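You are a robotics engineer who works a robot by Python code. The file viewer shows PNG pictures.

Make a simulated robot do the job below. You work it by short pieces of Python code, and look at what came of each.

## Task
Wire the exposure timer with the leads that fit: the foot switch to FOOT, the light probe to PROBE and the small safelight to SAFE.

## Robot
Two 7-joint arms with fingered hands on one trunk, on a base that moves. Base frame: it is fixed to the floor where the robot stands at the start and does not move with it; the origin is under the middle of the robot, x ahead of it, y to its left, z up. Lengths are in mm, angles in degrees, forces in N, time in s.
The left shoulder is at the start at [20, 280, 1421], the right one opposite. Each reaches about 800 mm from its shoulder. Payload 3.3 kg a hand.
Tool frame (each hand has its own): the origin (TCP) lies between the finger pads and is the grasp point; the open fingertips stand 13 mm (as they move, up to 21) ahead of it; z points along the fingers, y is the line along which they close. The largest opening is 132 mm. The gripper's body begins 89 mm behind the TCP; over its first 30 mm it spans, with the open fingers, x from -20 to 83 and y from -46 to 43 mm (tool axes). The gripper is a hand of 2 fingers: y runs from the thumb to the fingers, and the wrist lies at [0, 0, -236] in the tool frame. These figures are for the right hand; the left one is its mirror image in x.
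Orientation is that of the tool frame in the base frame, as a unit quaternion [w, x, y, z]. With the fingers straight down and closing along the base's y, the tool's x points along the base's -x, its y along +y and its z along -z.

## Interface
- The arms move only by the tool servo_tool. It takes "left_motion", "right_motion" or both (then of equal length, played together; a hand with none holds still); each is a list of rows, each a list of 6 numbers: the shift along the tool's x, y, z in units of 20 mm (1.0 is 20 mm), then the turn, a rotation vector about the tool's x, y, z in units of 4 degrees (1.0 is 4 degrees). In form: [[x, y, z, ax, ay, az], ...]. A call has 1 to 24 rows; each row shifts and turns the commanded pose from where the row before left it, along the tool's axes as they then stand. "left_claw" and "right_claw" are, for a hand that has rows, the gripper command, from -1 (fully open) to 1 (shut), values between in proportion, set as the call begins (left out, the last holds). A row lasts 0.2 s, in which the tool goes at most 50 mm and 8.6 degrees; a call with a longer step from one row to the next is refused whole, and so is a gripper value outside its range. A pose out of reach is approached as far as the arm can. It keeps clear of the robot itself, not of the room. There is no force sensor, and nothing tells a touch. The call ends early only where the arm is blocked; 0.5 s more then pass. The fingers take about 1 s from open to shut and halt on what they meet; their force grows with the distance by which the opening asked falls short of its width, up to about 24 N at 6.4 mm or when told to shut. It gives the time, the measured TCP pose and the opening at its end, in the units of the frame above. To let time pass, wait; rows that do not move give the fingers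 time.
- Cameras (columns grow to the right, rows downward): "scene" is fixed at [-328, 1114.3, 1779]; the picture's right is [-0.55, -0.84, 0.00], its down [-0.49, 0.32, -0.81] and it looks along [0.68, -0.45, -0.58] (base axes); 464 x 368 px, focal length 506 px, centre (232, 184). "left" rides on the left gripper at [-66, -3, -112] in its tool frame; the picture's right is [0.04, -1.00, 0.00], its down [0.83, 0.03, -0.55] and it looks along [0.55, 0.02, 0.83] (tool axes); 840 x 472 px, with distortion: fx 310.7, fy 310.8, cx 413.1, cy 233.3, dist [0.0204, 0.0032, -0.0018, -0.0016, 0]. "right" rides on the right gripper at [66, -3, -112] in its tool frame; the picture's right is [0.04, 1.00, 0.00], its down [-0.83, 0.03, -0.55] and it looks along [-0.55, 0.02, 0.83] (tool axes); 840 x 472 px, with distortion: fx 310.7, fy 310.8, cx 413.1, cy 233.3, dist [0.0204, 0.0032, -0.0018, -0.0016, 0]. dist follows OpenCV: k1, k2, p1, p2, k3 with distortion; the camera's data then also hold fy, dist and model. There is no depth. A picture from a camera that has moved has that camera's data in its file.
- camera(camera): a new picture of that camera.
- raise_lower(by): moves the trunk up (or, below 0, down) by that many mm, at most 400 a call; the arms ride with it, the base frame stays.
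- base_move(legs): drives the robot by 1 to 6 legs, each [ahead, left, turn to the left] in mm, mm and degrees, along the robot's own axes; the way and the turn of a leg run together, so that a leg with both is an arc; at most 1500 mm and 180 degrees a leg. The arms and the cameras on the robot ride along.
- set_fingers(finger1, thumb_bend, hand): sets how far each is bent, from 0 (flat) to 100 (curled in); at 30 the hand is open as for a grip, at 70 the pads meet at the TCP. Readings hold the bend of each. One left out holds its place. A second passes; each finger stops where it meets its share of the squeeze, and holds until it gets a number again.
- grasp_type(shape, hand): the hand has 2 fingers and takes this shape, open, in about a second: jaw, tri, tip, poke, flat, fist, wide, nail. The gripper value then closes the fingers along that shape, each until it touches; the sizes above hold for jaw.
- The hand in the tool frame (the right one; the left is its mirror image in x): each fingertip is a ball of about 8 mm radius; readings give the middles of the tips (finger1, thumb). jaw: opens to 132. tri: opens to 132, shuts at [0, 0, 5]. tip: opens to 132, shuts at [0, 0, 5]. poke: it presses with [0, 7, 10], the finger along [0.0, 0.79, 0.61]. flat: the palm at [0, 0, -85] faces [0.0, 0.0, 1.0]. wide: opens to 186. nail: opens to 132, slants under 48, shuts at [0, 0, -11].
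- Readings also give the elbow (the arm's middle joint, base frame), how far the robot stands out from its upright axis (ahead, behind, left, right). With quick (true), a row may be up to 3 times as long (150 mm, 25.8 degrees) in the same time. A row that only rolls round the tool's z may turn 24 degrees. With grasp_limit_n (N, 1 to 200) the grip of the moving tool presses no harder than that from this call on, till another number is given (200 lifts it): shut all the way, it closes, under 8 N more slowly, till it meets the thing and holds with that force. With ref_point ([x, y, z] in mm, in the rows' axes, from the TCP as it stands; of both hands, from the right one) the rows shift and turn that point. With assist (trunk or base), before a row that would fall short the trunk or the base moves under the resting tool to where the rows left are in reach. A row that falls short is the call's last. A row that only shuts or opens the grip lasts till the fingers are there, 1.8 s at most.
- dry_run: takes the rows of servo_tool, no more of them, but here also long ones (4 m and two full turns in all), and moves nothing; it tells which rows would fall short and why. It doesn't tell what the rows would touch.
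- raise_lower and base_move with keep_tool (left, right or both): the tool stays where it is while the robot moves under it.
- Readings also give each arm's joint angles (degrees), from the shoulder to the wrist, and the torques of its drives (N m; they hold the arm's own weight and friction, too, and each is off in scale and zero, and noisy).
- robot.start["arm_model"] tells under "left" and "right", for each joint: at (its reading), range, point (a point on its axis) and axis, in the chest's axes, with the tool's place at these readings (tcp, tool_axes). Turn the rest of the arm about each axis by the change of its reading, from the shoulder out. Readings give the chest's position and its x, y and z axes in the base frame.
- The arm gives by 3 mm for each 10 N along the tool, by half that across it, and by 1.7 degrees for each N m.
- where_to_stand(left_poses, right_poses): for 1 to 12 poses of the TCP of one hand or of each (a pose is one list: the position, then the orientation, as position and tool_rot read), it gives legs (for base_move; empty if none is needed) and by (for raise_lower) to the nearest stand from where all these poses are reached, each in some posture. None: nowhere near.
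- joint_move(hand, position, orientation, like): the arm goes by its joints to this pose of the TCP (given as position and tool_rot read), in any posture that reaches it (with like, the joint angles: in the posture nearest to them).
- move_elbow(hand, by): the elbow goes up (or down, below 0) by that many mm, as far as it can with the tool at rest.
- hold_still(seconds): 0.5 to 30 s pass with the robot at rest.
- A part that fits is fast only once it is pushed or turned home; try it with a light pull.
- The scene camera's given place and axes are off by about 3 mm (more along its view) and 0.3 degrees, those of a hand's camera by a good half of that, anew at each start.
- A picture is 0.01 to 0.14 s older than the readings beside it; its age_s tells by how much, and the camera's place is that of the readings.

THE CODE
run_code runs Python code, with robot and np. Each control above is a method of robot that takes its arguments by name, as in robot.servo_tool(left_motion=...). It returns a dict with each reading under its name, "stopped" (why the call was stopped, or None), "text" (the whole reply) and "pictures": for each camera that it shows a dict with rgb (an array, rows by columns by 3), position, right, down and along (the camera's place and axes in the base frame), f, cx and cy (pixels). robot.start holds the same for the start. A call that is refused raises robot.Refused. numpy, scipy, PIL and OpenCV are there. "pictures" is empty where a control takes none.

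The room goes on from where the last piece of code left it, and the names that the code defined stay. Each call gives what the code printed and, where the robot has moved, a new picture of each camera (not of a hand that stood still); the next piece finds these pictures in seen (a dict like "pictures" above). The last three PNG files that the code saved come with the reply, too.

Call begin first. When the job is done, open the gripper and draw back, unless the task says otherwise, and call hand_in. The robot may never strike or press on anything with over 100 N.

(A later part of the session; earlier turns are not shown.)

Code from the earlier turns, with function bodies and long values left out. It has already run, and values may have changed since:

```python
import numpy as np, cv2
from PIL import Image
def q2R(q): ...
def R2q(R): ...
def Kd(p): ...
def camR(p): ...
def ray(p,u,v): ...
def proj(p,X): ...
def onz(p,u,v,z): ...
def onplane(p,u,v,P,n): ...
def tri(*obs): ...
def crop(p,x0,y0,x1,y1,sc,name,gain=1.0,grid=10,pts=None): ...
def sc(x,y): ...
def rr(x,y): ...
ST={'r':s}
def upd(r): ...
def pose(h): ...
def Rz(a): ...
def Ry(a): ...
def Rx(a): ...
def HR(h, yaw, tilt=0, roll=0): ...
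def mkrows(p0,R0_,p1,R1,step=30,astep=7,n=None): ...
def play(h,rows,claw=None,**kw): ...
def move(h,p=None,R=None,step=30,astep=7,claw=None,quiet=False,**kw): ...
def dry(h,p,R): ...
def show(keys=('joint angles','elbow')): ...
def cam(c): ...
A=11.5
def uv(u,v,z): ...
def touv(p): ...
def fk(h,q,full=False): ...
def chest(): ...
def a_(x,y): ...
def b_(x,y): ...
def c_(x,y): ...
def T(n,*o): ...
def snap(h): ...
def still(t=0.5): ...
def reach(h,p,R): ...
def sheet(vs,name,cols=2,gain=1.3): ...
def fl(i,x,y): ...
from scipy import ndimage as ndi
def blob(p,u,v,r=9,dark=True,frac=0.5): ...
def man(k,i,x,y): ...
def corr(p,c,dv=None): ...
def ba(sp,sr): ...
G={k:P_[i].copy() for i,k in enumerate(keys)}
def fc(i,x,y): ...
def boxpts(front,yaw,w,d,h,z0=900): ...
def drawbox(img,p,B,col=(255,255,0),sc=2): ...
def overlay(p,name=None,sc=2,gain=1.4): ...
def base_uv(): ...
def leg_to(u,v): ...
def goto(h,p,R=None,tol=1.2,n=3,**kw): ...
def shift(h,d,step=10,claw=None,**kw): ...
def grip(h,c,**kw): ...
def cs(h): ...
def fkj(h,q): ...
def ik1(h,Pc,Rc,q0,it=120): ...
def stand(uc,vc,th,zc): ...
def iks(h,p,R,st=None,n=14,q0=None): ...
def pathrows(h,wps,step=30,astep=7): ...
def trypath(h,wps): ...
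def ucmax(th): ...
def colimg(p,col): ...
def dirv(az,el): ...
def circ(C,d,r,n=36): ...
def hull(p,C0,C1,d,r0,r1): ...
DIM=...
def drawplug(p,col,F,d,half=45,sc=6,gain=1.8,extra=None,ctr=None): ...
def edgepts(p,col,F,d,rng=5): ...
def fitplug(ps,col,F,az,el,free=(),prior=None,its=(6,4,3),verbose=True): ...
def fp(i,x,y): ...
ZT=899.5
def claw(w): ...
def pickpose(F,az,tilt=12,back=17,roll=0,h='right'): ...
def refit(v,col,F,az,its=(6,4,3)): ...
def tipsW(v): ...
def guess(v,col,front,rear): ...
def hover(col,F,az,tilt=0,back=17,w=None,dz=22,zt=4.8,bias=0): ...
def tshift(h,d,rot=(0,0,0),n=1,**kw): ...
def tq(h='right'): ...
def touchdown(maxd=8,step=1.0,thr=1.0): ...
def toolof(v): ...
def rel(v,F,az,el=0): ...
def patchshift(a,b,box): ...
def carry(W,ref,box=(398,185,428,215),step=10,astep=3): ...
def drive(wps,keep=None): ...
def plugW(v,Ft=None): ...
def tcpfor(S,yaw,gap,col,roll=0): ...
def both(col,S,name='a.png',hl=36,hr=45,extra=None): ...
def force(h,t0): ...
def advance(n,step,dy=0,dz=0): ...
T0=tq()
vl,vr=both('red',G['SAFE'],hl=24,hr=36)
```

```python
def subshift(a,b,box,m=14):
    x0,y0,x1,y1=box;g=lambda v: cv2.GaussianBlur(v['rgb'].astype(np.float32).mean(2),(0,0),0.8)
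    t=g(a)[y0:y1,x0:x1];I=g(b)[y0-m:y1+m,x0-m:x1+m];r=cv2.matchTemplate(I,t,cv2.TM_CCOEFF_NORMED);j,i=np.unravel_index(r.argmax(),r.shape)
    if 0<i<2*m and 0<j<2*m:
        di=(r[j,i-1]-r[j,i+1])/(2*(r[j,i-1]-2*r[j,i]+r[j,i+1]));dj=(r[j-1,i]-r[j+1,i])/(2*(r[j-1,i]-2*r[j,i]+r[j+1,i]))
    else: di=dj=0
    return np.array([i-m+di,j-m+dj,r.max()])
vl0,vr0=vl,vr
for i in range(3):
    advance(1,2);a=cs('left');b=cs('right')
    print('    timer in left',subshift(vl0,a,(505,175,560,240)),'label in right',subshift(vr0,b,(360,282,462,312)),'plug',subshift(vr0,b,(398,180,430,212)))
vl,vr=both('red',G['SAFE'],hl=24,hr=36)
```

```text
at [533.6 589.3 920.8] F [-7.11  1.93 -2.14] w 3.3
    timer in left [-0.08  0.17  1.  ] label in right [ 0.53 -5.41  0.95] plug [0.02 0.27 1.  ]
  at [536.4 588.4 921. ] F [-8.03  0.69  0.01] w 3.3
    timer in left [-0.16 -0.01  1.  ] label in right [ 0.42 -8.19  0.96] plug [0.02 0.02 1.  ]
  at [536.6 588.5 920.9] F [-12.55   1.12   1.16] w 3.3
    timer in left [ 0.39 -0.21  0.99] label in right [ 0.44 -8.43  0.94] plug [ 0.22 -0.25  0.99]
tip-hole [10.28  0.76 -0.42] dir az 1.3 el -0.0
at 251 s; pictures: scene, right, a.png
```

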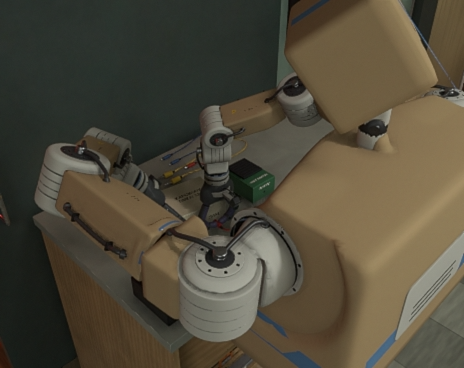

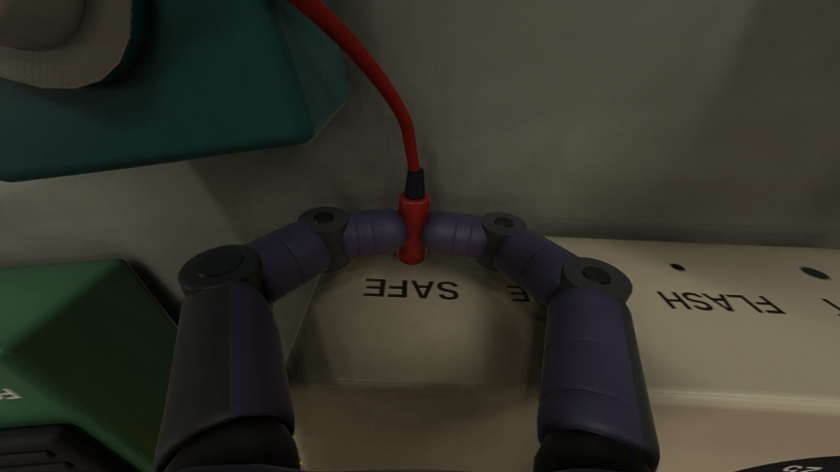

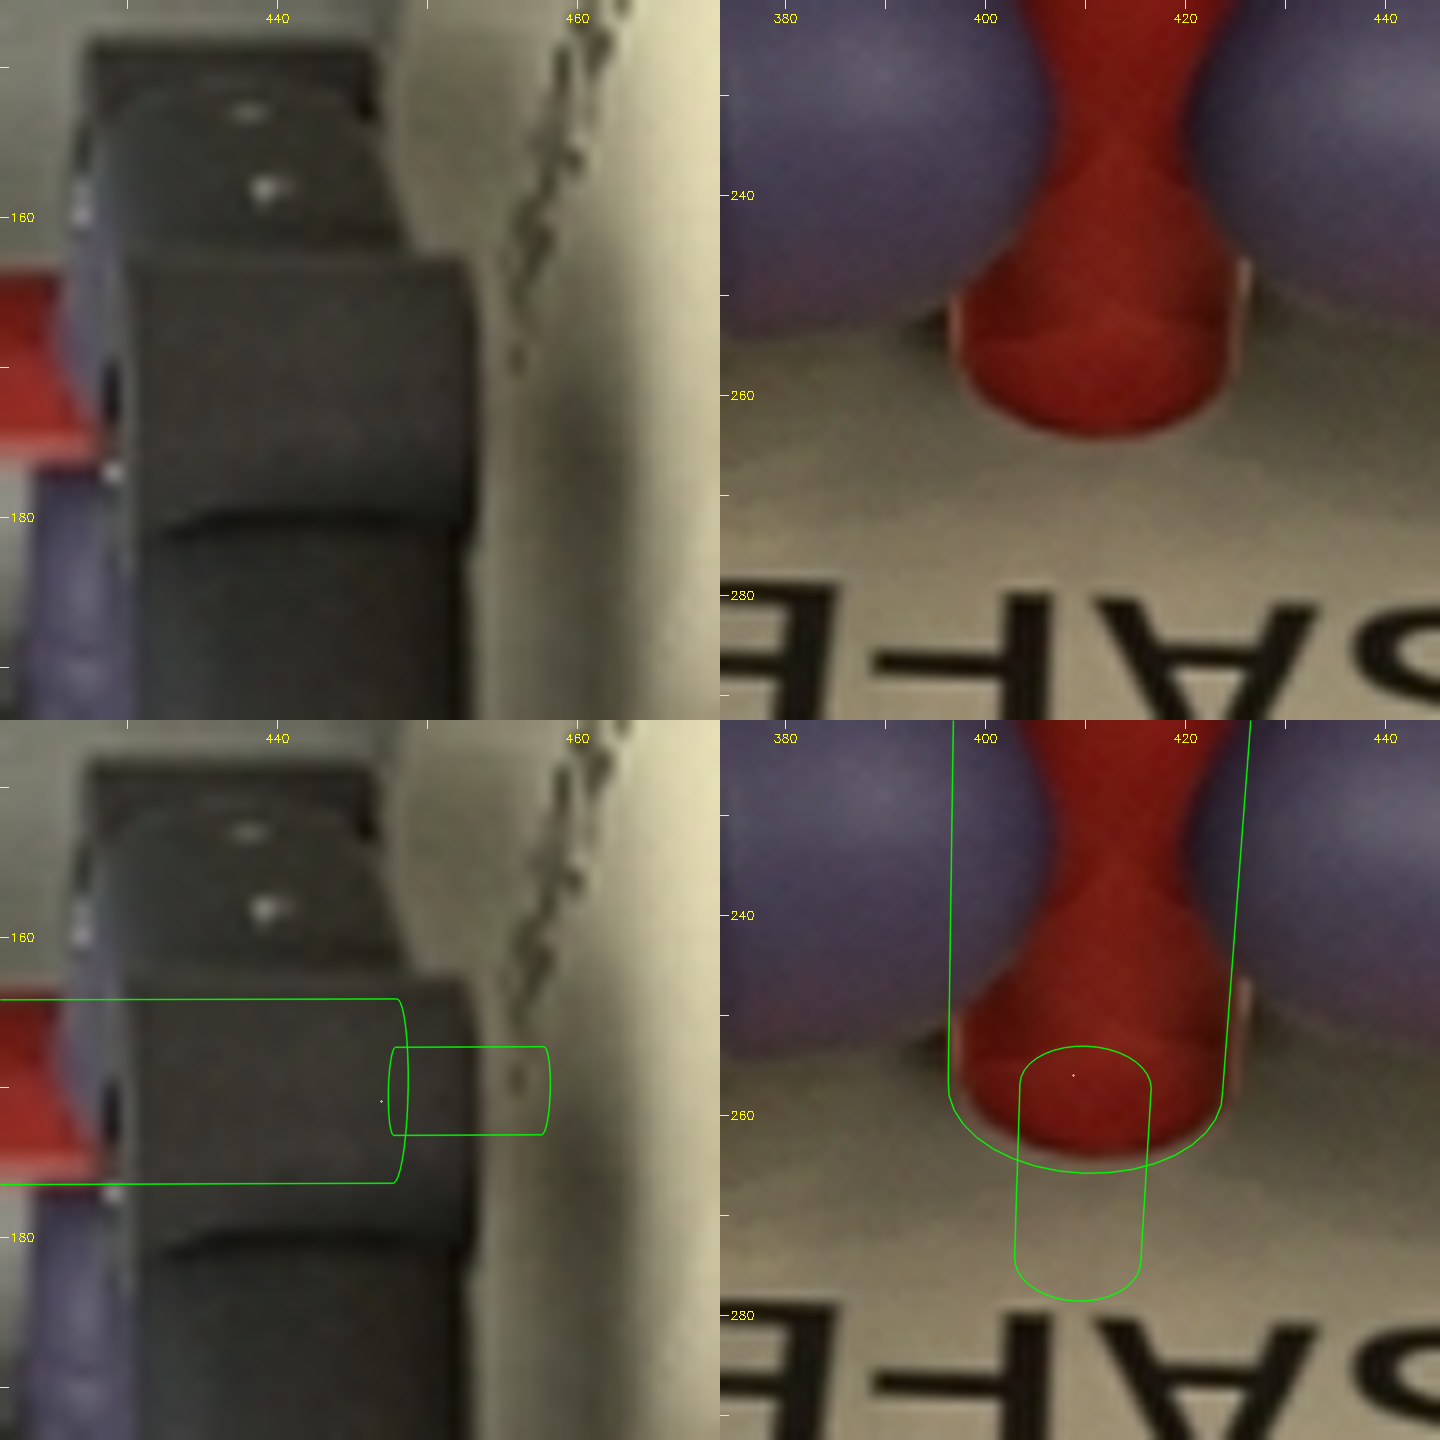

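```python
vr1=vr
for i in range(4):
    advance(1,-1.5);b=cs('right');print('    label',subshift(vr1,b,(360,274,462,304)))
advance(1,1.5)
grip('right',claw(24))
a=cs('right')
tshift('right',[4,0,-4]);tshift('right',[4,0,-90],n=8)
b=cs('right');c=cs('left')
Image.fromarray(np.hstack([crop(a,350,180,470,300,6,None,2),crop(c,390,130,490,230,7.2,None,1.6)])).save('a.png')
```

```text
at [536.7 588.5 920.8] F [-12.29   0.45   0.3 ] w 3.3
    label [-0.1  -0.01  1.  ]
  at [536.6 588.5 920.8] F [-9.58  0.99 -0.54] w 3.3
    label [-0.15  0.1   1.  ]
  at [536.6 588.6 920.8] F [-6.53  0.35 -0.69] w 3.3
    label [-0.27  0.07  0.99]
  at [536.6 588.6 920.9] F [-3.82  1.19 -0.6 ] w 3.3
    label [-0.23  0.11  0.99]
  at [536.6 588.6 921. ] F [-6.05  0.48 -0.05] w 3.3
width 25.1 [[-0.4, 19.7, -11.0], [-0.3, -21.4, -10.7]] [68.0, 52.0]
at 259 s; pictures: scene, right, a.png
```

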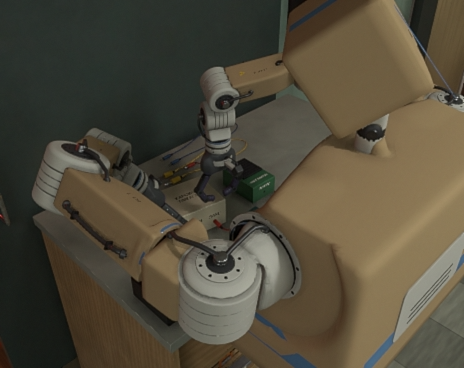

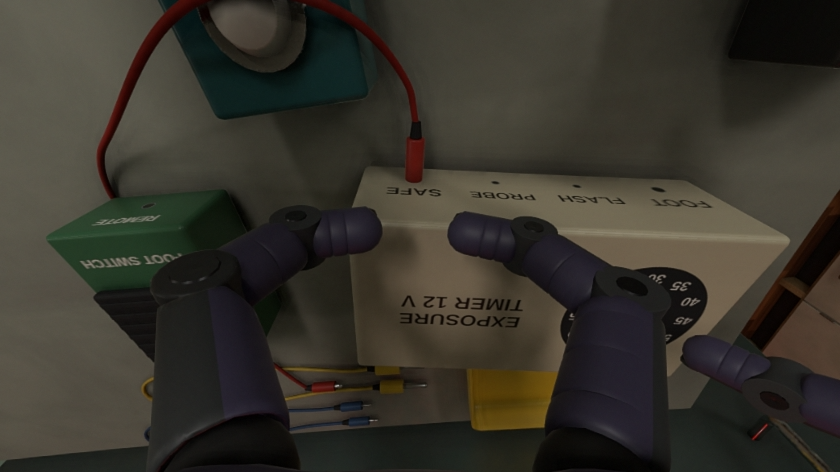

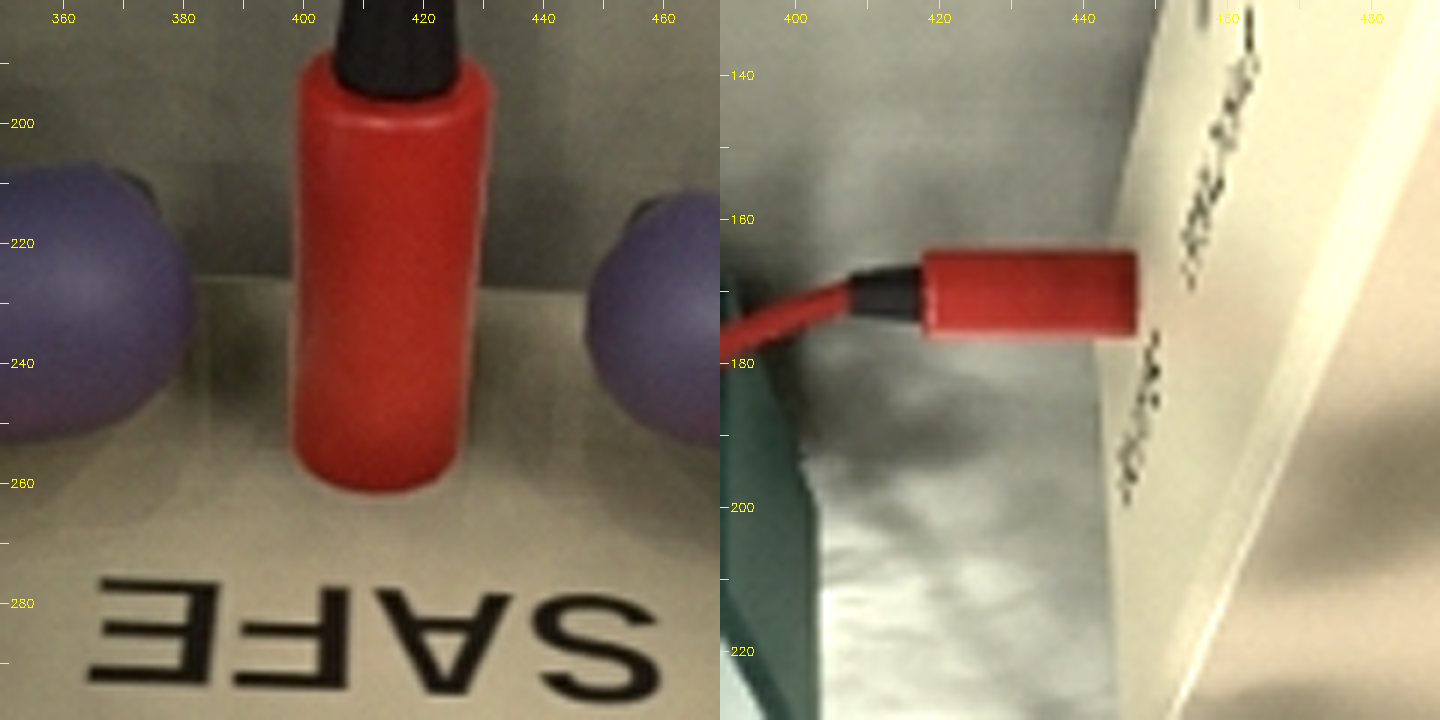

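```python
def home(h,fwd=340,side=270,z=1200,tilt=10):
    b=ST['r']['robot x, y, heading'];p=np.array([b[0],b[1],0])+Rz(b[2])@np.array([fwd,side if h=='left' else -side,z]);R=HR(h,b[2],tilt)
    p0,R0_=pose(h);W=[(np.array([p0[0],p0[1],max(p0[2],1110)]),R0_),(p,R)]
    if trypath(h,W): play(h,pathrows(h,W));return True
    return False
def trunk_to(z,**kw):
    d=z-ST['r']['chest position'][2]
    if abs(d)>5: upd(robot.raise_lower(by=float(d),**kw))
home('left',z=1180);home('right',400,300,1060,0)
trunk_to(1420)
drive([(100,170,0),(100,170,89),(186,170,89)]);show()
```

```text
every row is in reach
every row is in reach
base [102.4  162.75   0.8 ] tool [ 503.67 -130.64 1133.2 ] [100.5, 40.2, -100.9, 99.5, -84.3, 7.2, 59.1] 25.2 t 270.9
base [ 98.1  171.18  88.4 ] tool [ 406.29  560.45 1132.6 ] [100.5, 40.2, -100.9, 99.5, -84.3, 7.2, 59.1] 25.2 t 275.3
STOPPED: stopped in leg 1: the robot was blocked (the scanner: something stands in the base's way); the commanded pose is now the measured one
base [178.19 171.11  88.4 ] tool [ 486.95  559.65 1132.4 ] [100.5, 40.2, -100.9, 99.5, -84.3, 7.2, 59.1] 25.2 t 279.9
left [-185.0, 489.0, 1252.1] 132.1 [[126.7, 44.7, -100.8, 130.1, -83.7, 19.3, 84.6], [-348.8, 323.0, 1550.5]]
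right [365.6, 645.5, 1132.4] 25.2 [[100.5, 40.2, -100.9, 99.5, -84.3, 7.2, 59.1], [537.4, 531.5, 1457.4]]
[140.5, 203.2, 99.9] [140.8, 206.9, 1416.8] [-0.0008, 0.0041, 1.0] [-699.0, 62.0] [446.0, 296.0, 530.0, 515.0] 279.9
at 280 s; pictures: scene, right, left
```

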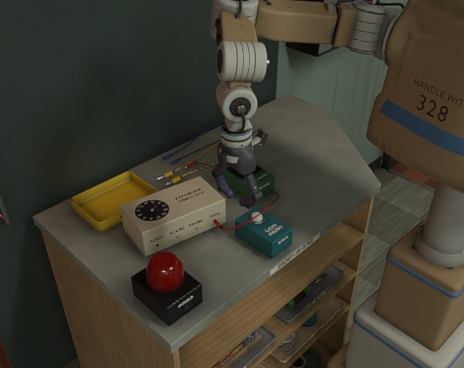

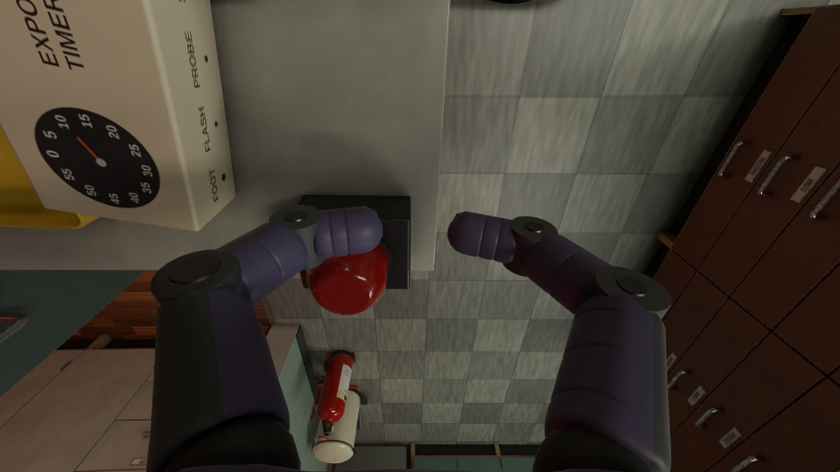

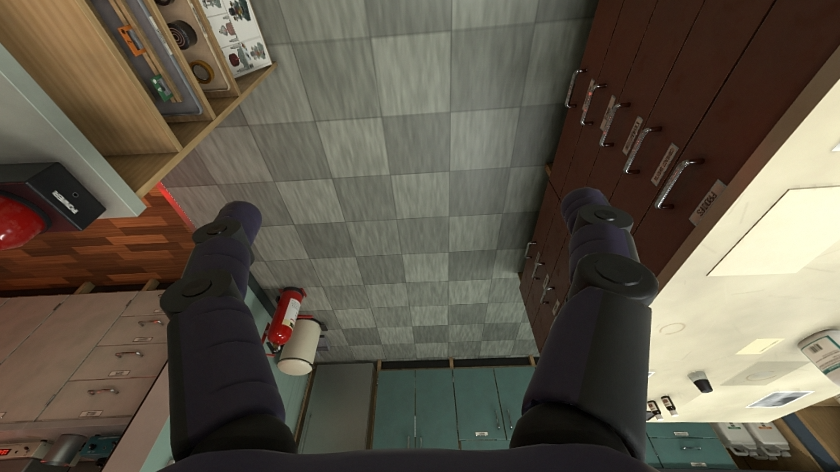

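```python
R=HR('right',A+90,0)
W=[(uv(580,520,1070),R),(uv(700,480,1030),R),(uv(820,380,1010),R),(uv(890,300,990),R)]
if trypath('right',W): play('right',pathrows('right',W))
v=cs('right');print(ST['r']['right_joint angles'])
crop(v,150,0,750,400,2.5,'a.png',2,20);
crop(cam('scene'),100,90,330,290,4,'b.png',1.6,0);
```

```text
every row is in reach
[87.7, 92.9, -126.1, 65.4, -54.2, 15.1, -24.0]
at 285 s; pictures: scene, right, a.png, b.png
```

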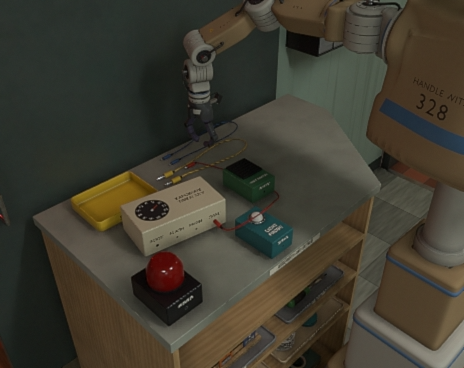

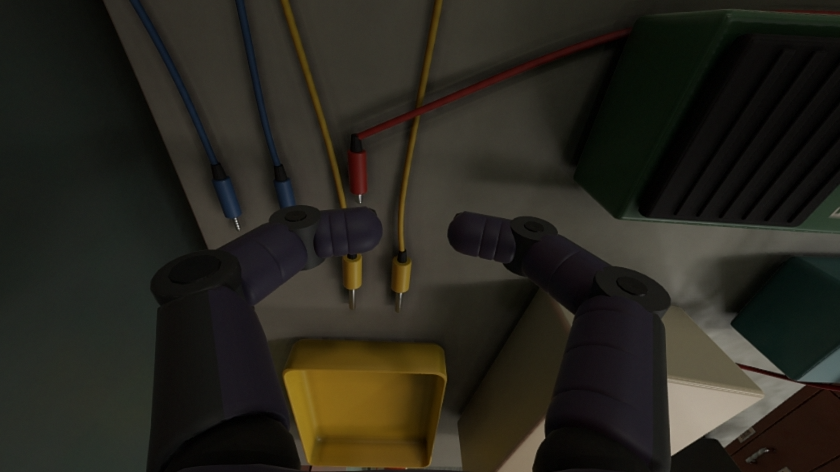

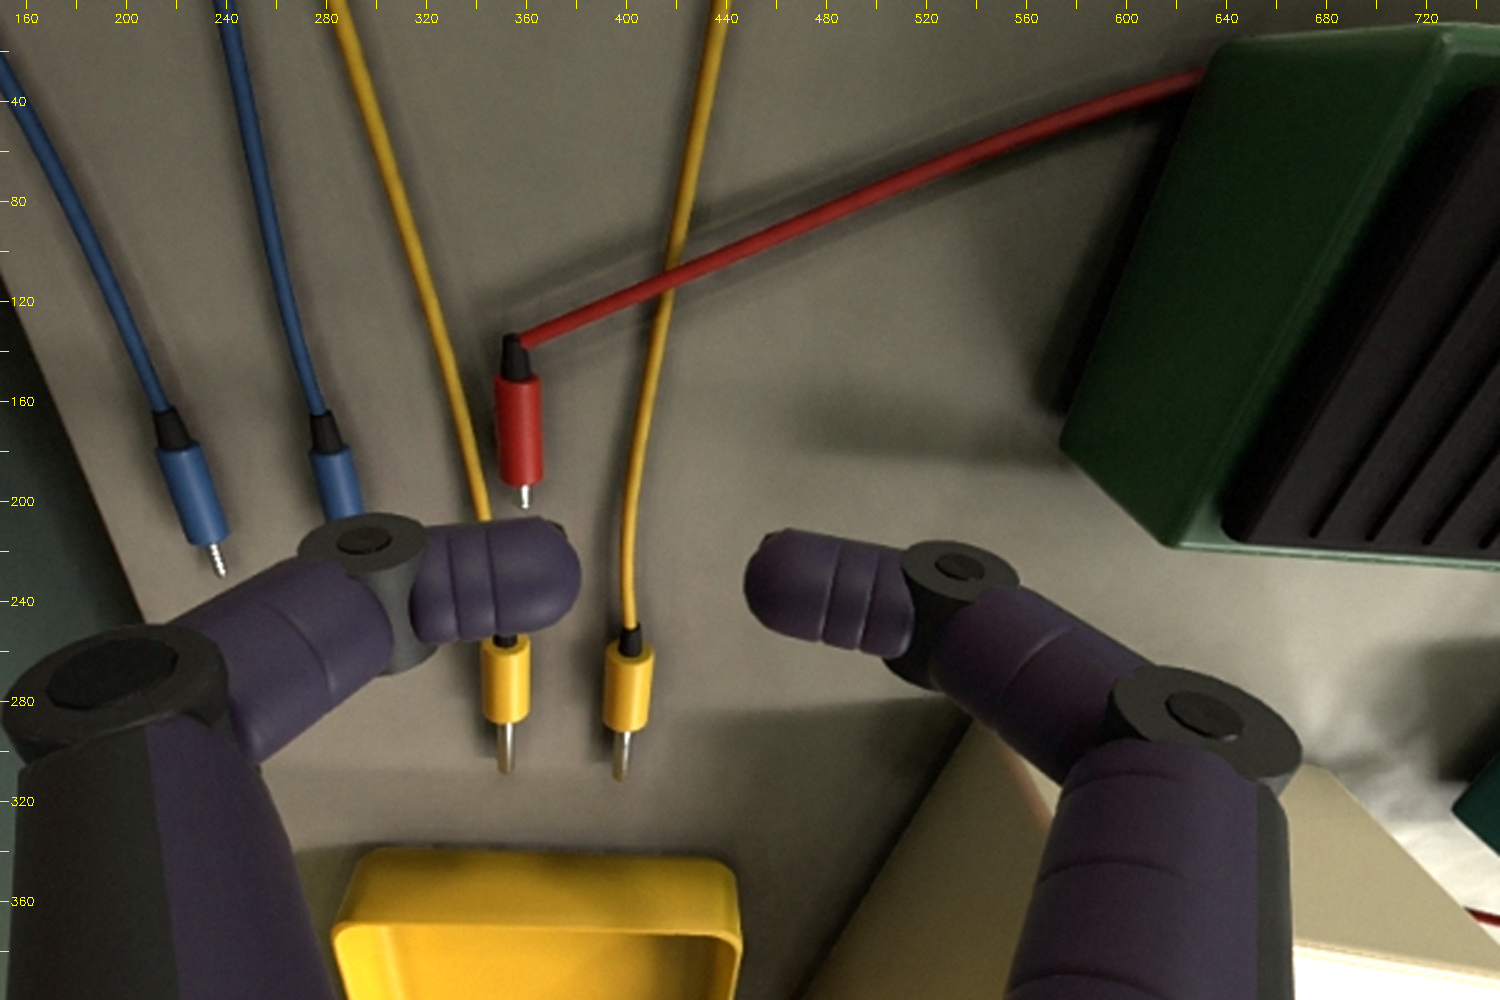

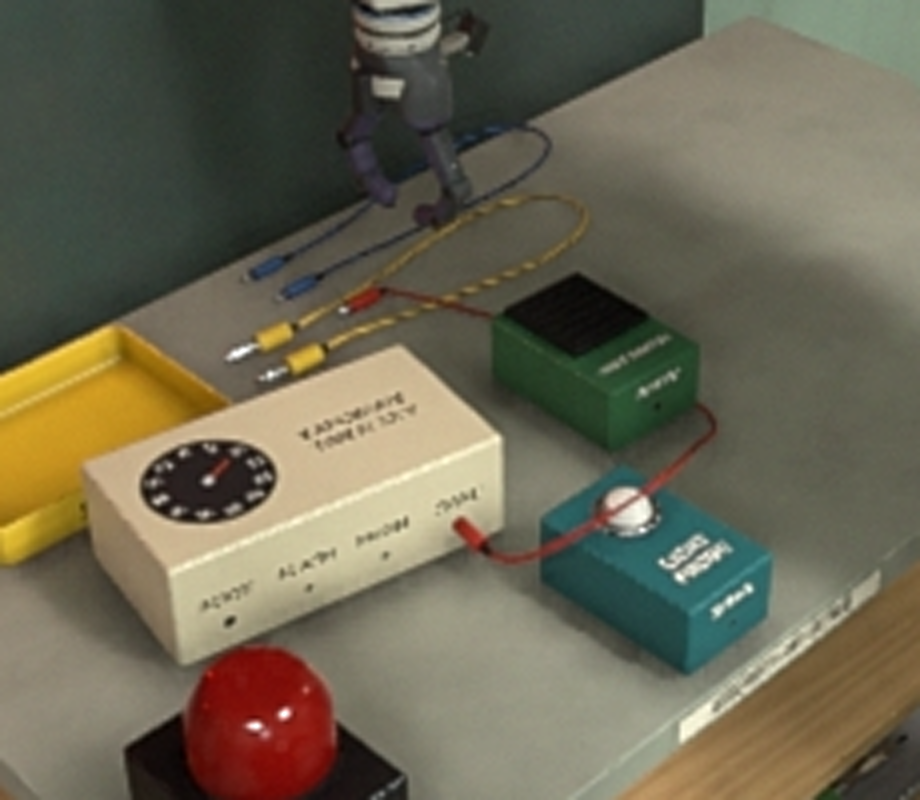

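```python
F,az=guess(v,'red',(357,191),(356,150));F,az,E=refit(v,'red',F,az)
for px in [(330,145),(337,172),(343,198),(411,145),(406,172),(402,198)]: print('yellow',touv(onz(v,*px,902)))
upd(robot.grasp_type(shape='jaw',hand='right'));grip('right',claw(22),grasp_limit_n=12)
F,az,v,E=hover('red',F,az,bias=0,back=16)
print(rel(v,F,az),ST['r']['right_joint angles'])
Image.fromarray(drawplug(v,'red',F,dirv(az,0),110,4,extra=[E])).save('a.png')
```

```text
red F [843.03 509.93 905.24] uv [927.77 331.62 905.24] az 101.2 el -0.0 [] medres 0.03 [76]
yellow [944.84 301.65 902.  ]
yellow [942.09 319.94 902.  ]
yellow [939.67 339.47 902.  ]
yellow [892.62 299.28 902.  ]
yellow [895.31 317.85 902.  ]
yellow [897.59 337.63 902.  ]
width 20.3 [[0.6, 14.3, 4.1], [-0.1, -17.8, 3.8]] [66.0, 63.0]
right at [846.2 494.9 933.6] uv [927.88 316.26 933.6 ] err [ 0.07  0.67 -0.7 ] rot [-0.15 -0.18 -0.13] w 21.7
red F [842.21 508.92 905.22] uv [926.77 330.79 905.22] az 101.3 el 0.0 [] medres 0.08 [97]
(array([-13.56,   1.33,  28.59]), array([-1.,  0., -0.])) [55.1, 73.4, -124.0, 36.9, -28.7, 39.1, -10.2]
at 291 s; pictures: scene, right, a.png
```

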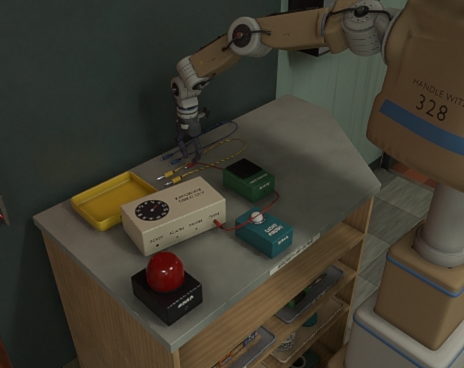

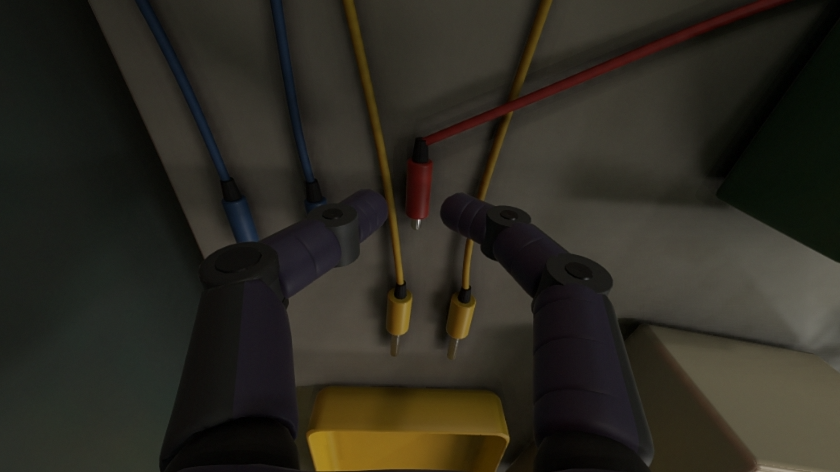

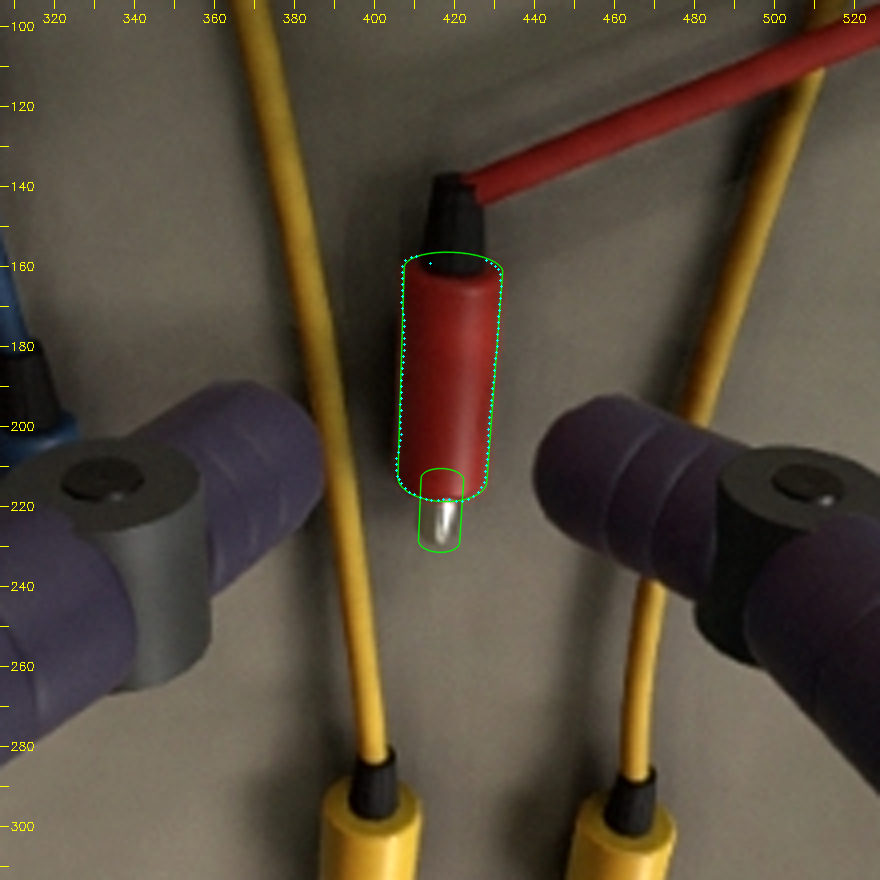

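```python
shift('right',[0,0,918-pose('right')[0][2]],step=5)
tshift('right',[0,14,0],n=5)
v=cs('right');F,az,E=refit(v,'red',F+uv(-8,0,0),az,its=(8,5,3));print(rel(v,F,az),pose('right')[0])
Image.fromarray(drawplug(v,'red',F,dirv(az,0),110,4,extra=[E])).save('a.png')
```

```text
right shift asked [  0.    0.  -15.6] got [ -0.5  -1.7 -14.6] at [845.7 493.2 919. ] w 21.7
red F [830.24 507.77 905.25] uv [914.81 332.05 905.25] az 104.4 el 0.0 [] medres 0.00 [42]
(array([-14.83,   0.74,  15.78]), array([-1.  ,  0.06, -0.  ])) [832.8 493.7 919.7]
at 293 s; pictures: scene, right, a.png
```

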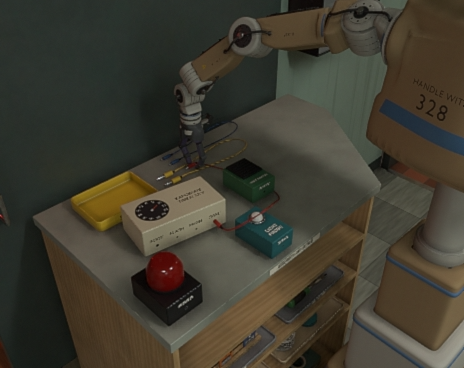

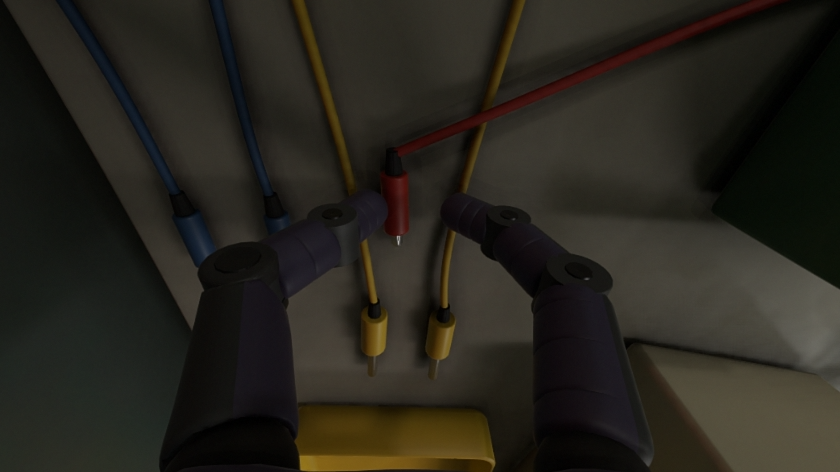

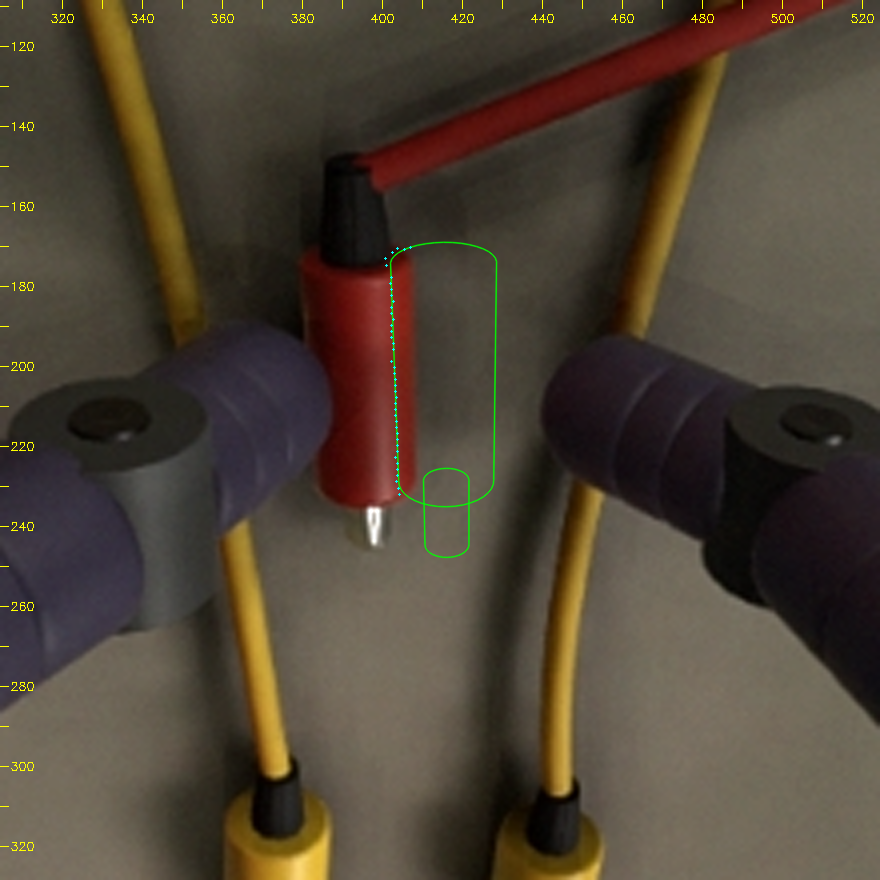

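```python
def autoguess(v,col,near,thr=None):
    ci=ndi.gaussian_filter(colimg(v,col),0.7);thr={'red':0.2,'yel':0.22,'blue':0.12}[col] if thr is None else thr
    m=ci>thr;z=ZT+DIM[col]['rb'];px=310/np.linalg.norm(v['position']-near);k=max(3,int(DIM[col]['rb']*px*1.25))
    mo=cv2.morphologyEx(m.astype(np.uint8),cv2.MORPH_OPEN,cv2.getStructuringElement(cv2.MORPH_ELLIPSE,(k,k)))
    lab,n=ndi.label(mo);c0=proj(v,near)[0];cs_=np.array(ndi.center_of_mass(mo,lab,range(1,n+1)))[:,::-1];j=np.argmin(np.linalg.norm(cs_-c0,axis=1))
    yy,xx=np.nonzero(lab==j+1);P=np.array([onz(v,a,b,z) for a,b in zip(xx[::5],yy[::5])]);C=P.mean(0);U,S_,V=np.linalg.svd(P[:,:2]-C[:2]);return C,np.degrees(np.arctan2(V[0,1],V[0,0]))
def locate(v,col,F,az):
    C,a=autoguess(v,col,F-dirv(az,0)*14)
    a=a+180*round((az-a)/180);F,a,E=refit(v,col,C+dirv(a,0)*DIM[col]['Lb']/2,a,its=(4,3));return F,a,E
tshift('right',[0,5,1],n=2)
tshift('right',[0,-7,-1],n=2)
v=cs('right');F,az,E=locate(v,'red',F,az);Ft,dt=rel(v,F,az);print(Ft,dt)
Image.fromarray(drawplug(v,'red',F,dirv(az,0),110,4,extra=[E])).save('a.png')
```

```text
red F [831.93 506.62 905.23] uv [916.23 330.59 905.23] az 109.9 el 0.0 [] medres 0.08 [103]
[-13.33   0.76  13.37] [-0.99  0.15 -0.  ]
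at 295 s; pictures: scene, a.png
```

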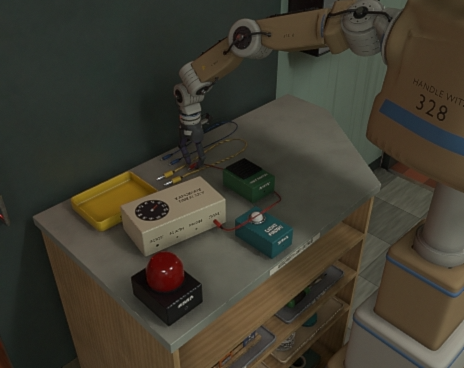

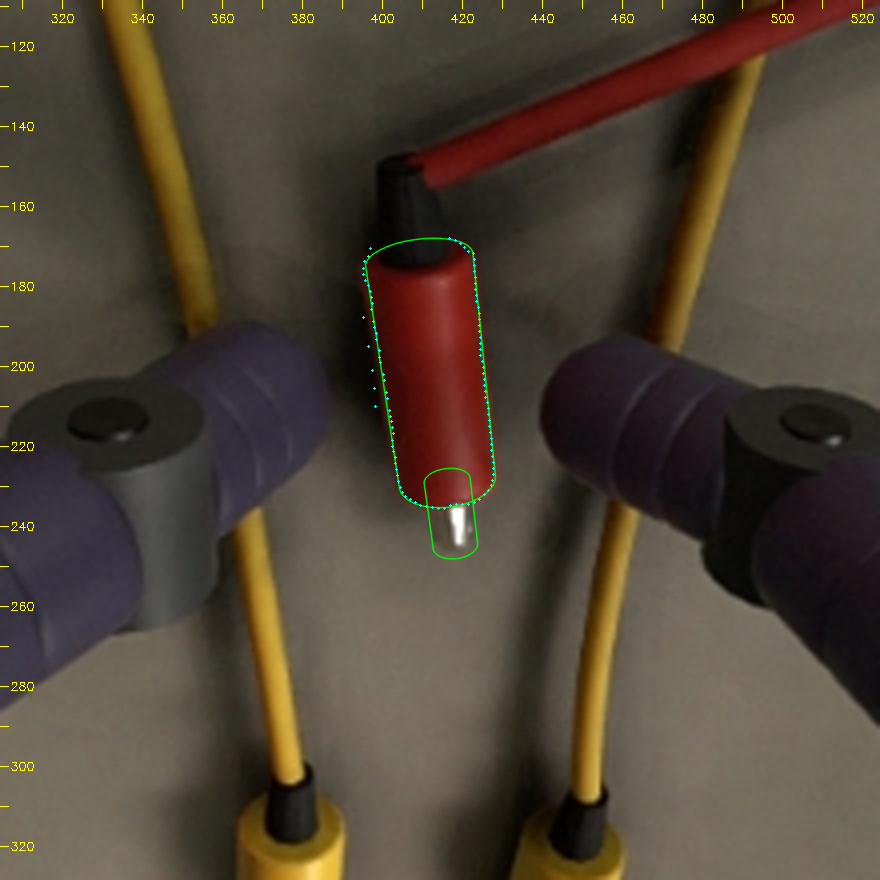

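```python
grip('right',claw(17))
tshift('right',[2,0,0],[0,0,-7],n=2)
shift('right',[0,0,916.5-pose('right')[0][2]],step=3)
touchdown(4,thr=2.5)
v0=cs('right')
grip('right',1,grasp_limit_n=10)
shift('right',[0,0,11],step=4)
va=cs('right');w=ST['r']['right_width']
if w>4:
    p=touv(pose('right')[0])
    move('right',uv(838,358,p[2]),HR('right',A+88,0),step=8,astep=2)
vb=cs('right')
Image.fromarray(np.hstack([crop(v,330,130,500,280,3,None,2) for v in (v0,va,vb)])).save('a.png')
```

```text
width 16.2 [[0.1, 15.4, 5.0], [-0.8, -17.1, 5.4]] [66.0, 65.0]
right shift asked [ 0.   0.  -2.1] got [-0.3 -0.1 -2.1] at [835.2 490.  916.5] w 15.8
  z 915.9 f 1.5 w 15.8
  z 916.3 f 1.5 w 15.8
  z 915.0 f 3.7 w 15.8
width 4.4 [[-0.1, 12.0, 6.3], [0.3, -12.3, 4.6]] [67.0, 69.0]
right shift asked [ 0.  0. 11.] got [-0.6 -2.1  9.3] at [835.2 488.5 924.8] w 6.1
right at [748.4 519.3 924.2] err [-1.4   1.42 -0.6 ] rot err [-0.09  0.07  0.07] w 6.2
at 303 s; pictures: scene, right, a.png
```

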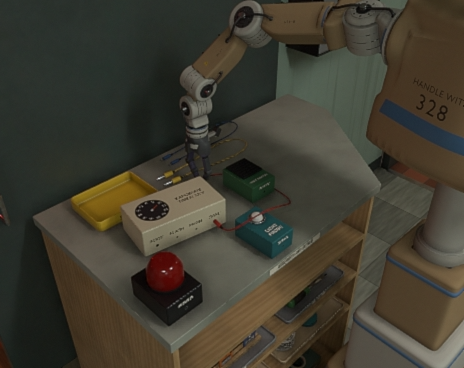

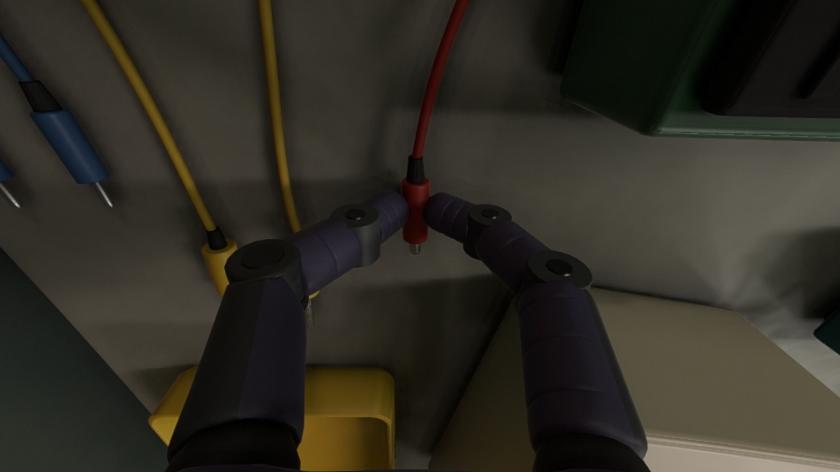

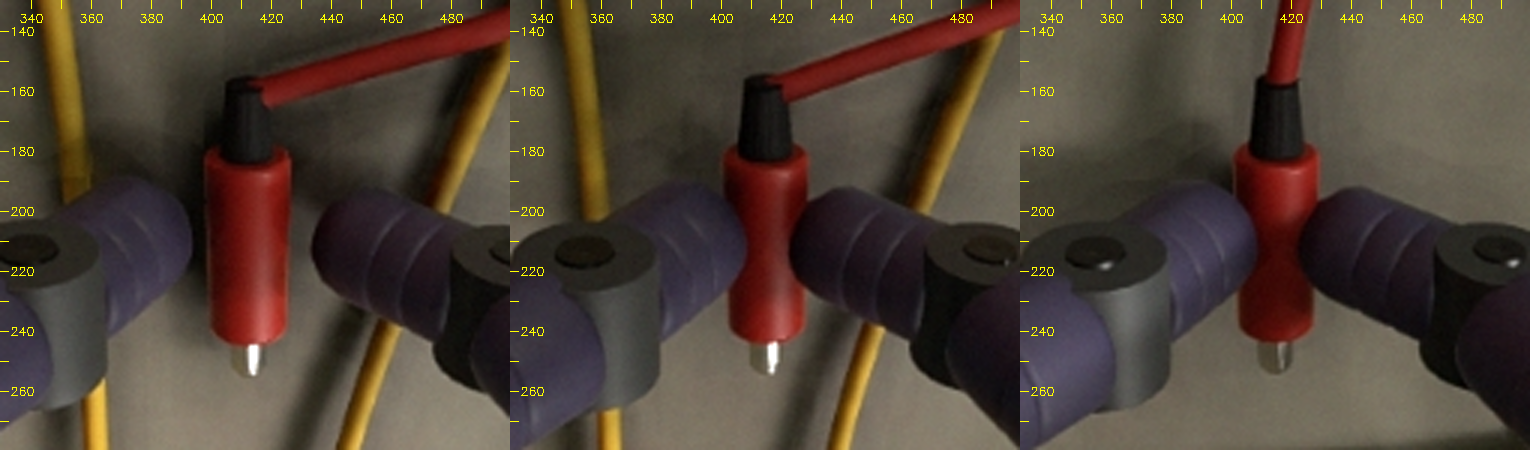

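```python
def align(col,F,az,back,y0=-0.6,n=2):
    for i in range(n+1):
        v=cs('right');F,az,E=locate(v,col,F,az);Ft,dt=rel(v,F,az);yaw=np.degrees(np.arctan2(dt[1],-dt[0]))
        G_=Ft-dt*back;print('   grasp point in tool',G_,'yaw %.1f'%yaw)
        if i==n or (abs(G_[0])<0.8 and abs(G_[1]-y0)<0.7 and abs(yaw)<1.2): break
        tshift('right',[G_[0],G_[1]-y0,0],[0,0,-yaw],n=max(1,int(abs(yaw)/5)+1))
    return F,az,v,E
def nail_down(col,F,az,back=18,w=None,y0=-0.6):
    grip('right',claw(2*DIM[col]['rb']+11 if w is None else w))
    R=HR('right',az,0);Pt=np.array(F,float)-back*dirv(az,0);Pt[2]=ZT+2*DIM[col]['rb']+1
    goto('right',Pt,R,step=15)
    F,az,v,E=align(col,F,az,back,y0)
    tshift('right',[0,0,pose('right')[0][2]-900],n=3)
    F,az,v,E=align(col,F,az,back,y0,n=1)
    touchdown(7,thr=3)
    v=cs('right');F,az,E=locate(v,col,F,az);print('FT',rel(v,F,az))
    return F,az,v,E
def nail_close(f=14,box=(340,150,490,310)):
    v0=cs('right')
    grip('right',1,grasp_limit_n=5)
    tshift('right',[0,0,-16],n=2);va=cs('right')
    grip('right',1,grasp_limit_n=f);vb=cs('right')
    Image.fromarray(np.hstack([crop(v,*box,4,None,2) for v in (v0,va,vb)])).save('a.png');return vb
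shift('right',[0,0,915.3-pose('right')[0][2]],step=3)
grip('right',claw(22))
shift('right',[0,0,70],step=15)
v=cs('right');F,az,E=locate(v,'red',uv(838,375,905),100)
upd(robot.grasp_type(shape='nail',hand='right'))
F,az,v,E=nail_down('red',F,az)
Image.fromarray(drawplug(v,'red',F,dirv(az,0),110,4,extra=[E])).save('b.png')
```

```text
right shift asked [ 0.   0.  -8.9] got [ 0.6  0.  -9.2] at [749.  519.3 915. ] w 6.1
width 22.3 [[0.2, 18.9, 5.1], [-0.2, -18.9, 4.1]] [63.0, 63.0]
right shift asked [ 0.  0. 70.] got [ 2.1  0.2 70.4] at [751.  519.1 985.8] w 22.8
red F [753.85 536.74 905.24] uv [845.73 375.67 905.24] az 95.5 el -0.0 [] medres 0.03 [84]
width 21.8 [[-0.1, 18.4, -11.5], [0.4, -19.0, -11.0]] [69.0, 53.0]
right at [755.7 518.2 911.9] uv [843.84 357.13 911.9 ] err [ 0.11 -0.62 -0.1 ] rot [0.   0.   0.05] w 21.5
red F [752.25 537.48 905.22] uv [844.31 376.72 905.22] az 95.7 el -0.0 [] medres 0.10 [107]
   grasp point in tool [0.83 0.83 6.54] yaw 0.0
red F [752.03 537.45 905.25] uv [844.09 376.73 905.25] az 95.7 el 0.0 [] medres 0.13 [104]
   grasp point in tool [-1.29 -1.92  7.99] yaw 0.0
red F [753.44 536.21 905.22] uv [845.21 375.24 905.22] az 95.5 el -0.0 [] medres 0.12 [106]
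   grasp point in tool [1.36 0.11 7.11] yaw -0.1
red F [752.62 538.01 905.28] uv [844.77 377.16 905.28] az 95.4 el 0.0 [] medres 0.13 [111]
   grasp point in tool [-0.13  0.43 -3.37] yaw -0.2
red F [752.23 536.99 905.25] uv [844.18 376.24 905.25] az 95.6 el 0.0 [] medres 0.09 [111]
   grasp point in tool [ 0.29 -0.49 -3.64] yaw -0.0
  z 900.4 f 4.5 w 21.5
red F [753.04 536.77 905.23] uv [844.94 375.86 905.23] az 95.5 el 0.0 [] medres 0.14 [112]
FT (array([-18.02,  -0.78,  -4.89]), array([-1., -0., -0.]))
at 315 s; pictures: scene, right, b.png
```

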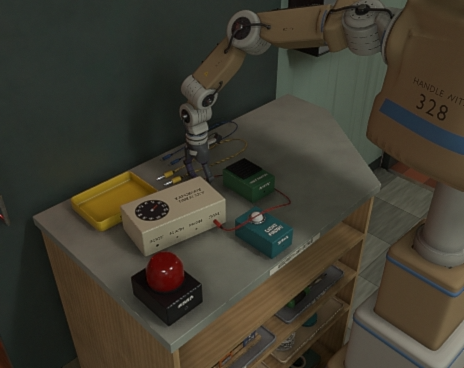

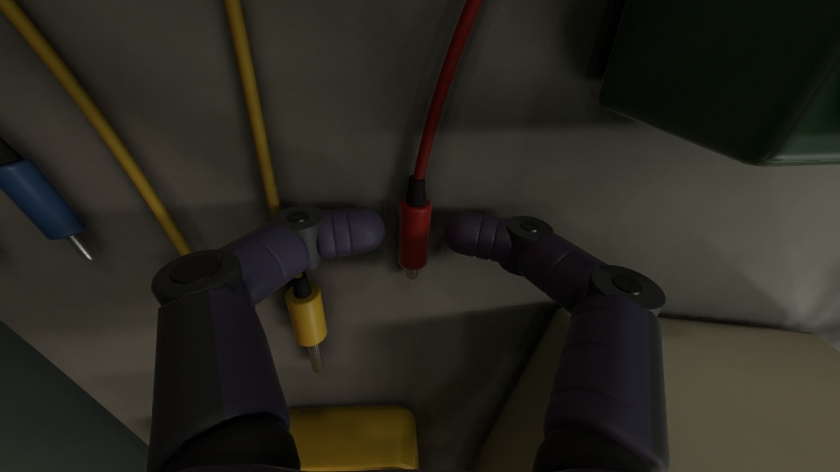

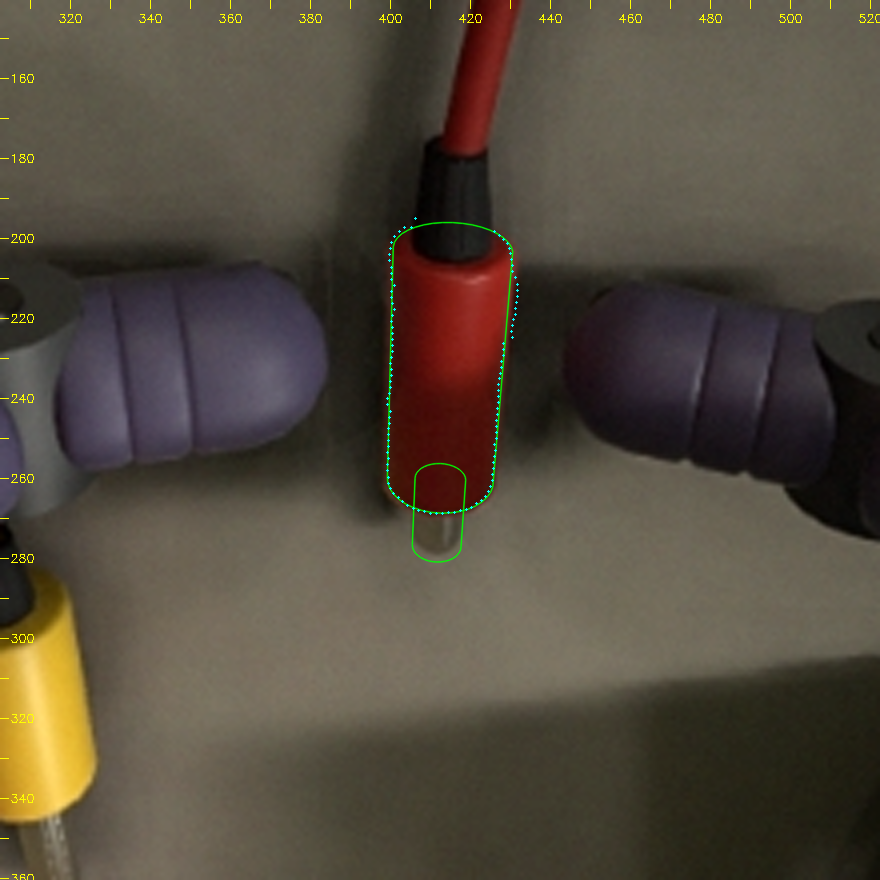

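```python
prev=cs('right');t0=tq()
for i in range(5):
    tshift('right',[0,0,1.0]);v=cs('right')
    print(pose('right')[0],force('right',t0),ST['r']['right_width'],'plug',subshift(prev,v,(400,170,432,215)),'thumb',subshift(prev,v,(275,205,385,260)),'finger',subshift(prev,v,(445,208,555,262)))
    if force('right',t0)[2]>4: break
F,az,E=locate(v,'red',F,az);print(rel(v,F,az))
Image.fromarray(drawplug(v,'red',F,dirv(az,0),150,3,extra=[E])).save('b.png')
```

```text
[755.3 518.5 898.3] [ 0.33  0.3  -0.97] 21.5 plug [0.55 0.62 0.99] thumb [ 0.   -0.01  1.  ] finger [0.04 0.03 1.  ]
[753.8 517.2 897.9] [ 0.24  0.14 -1.97] 21.5 plug [0.56 3.19 0.99] thumb [-0.04  0.01  1.  ] finger [0.09 0.12 0.98]
[754.8 518.2 897.8] [ 0.31 -0.1  -0.11] 21.5 plug [1.92 3.72 0.99] thumb [0.28 0.25 0.99] finger [0.1  0.16 0.97]
[755.2 518.5 897.6] [-0.09 -0.06  0.04] 21.6 plug [2.96 3.51 0.99] thumb [0.65 0.48 0.99] finger [0.34 0.18 0.96]
[755.5 519.6 897.1] [ 0.65 -1.28  3.98] 22.1 plug [3.64 3.46 0.99] thumb [0.6  0.82 0.99] finger [0.89 0.74 0.95]
red F [753.09 537.85 905.25] uv [845.21 376.91 905.25] az 95.6 el 0.0 [] medres 0.11 [115]
(array([-17.31,   0.48,  -8.77]), array([-1., -0., -0.]))
at 317 s; pictures: scene, right, b.png
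```

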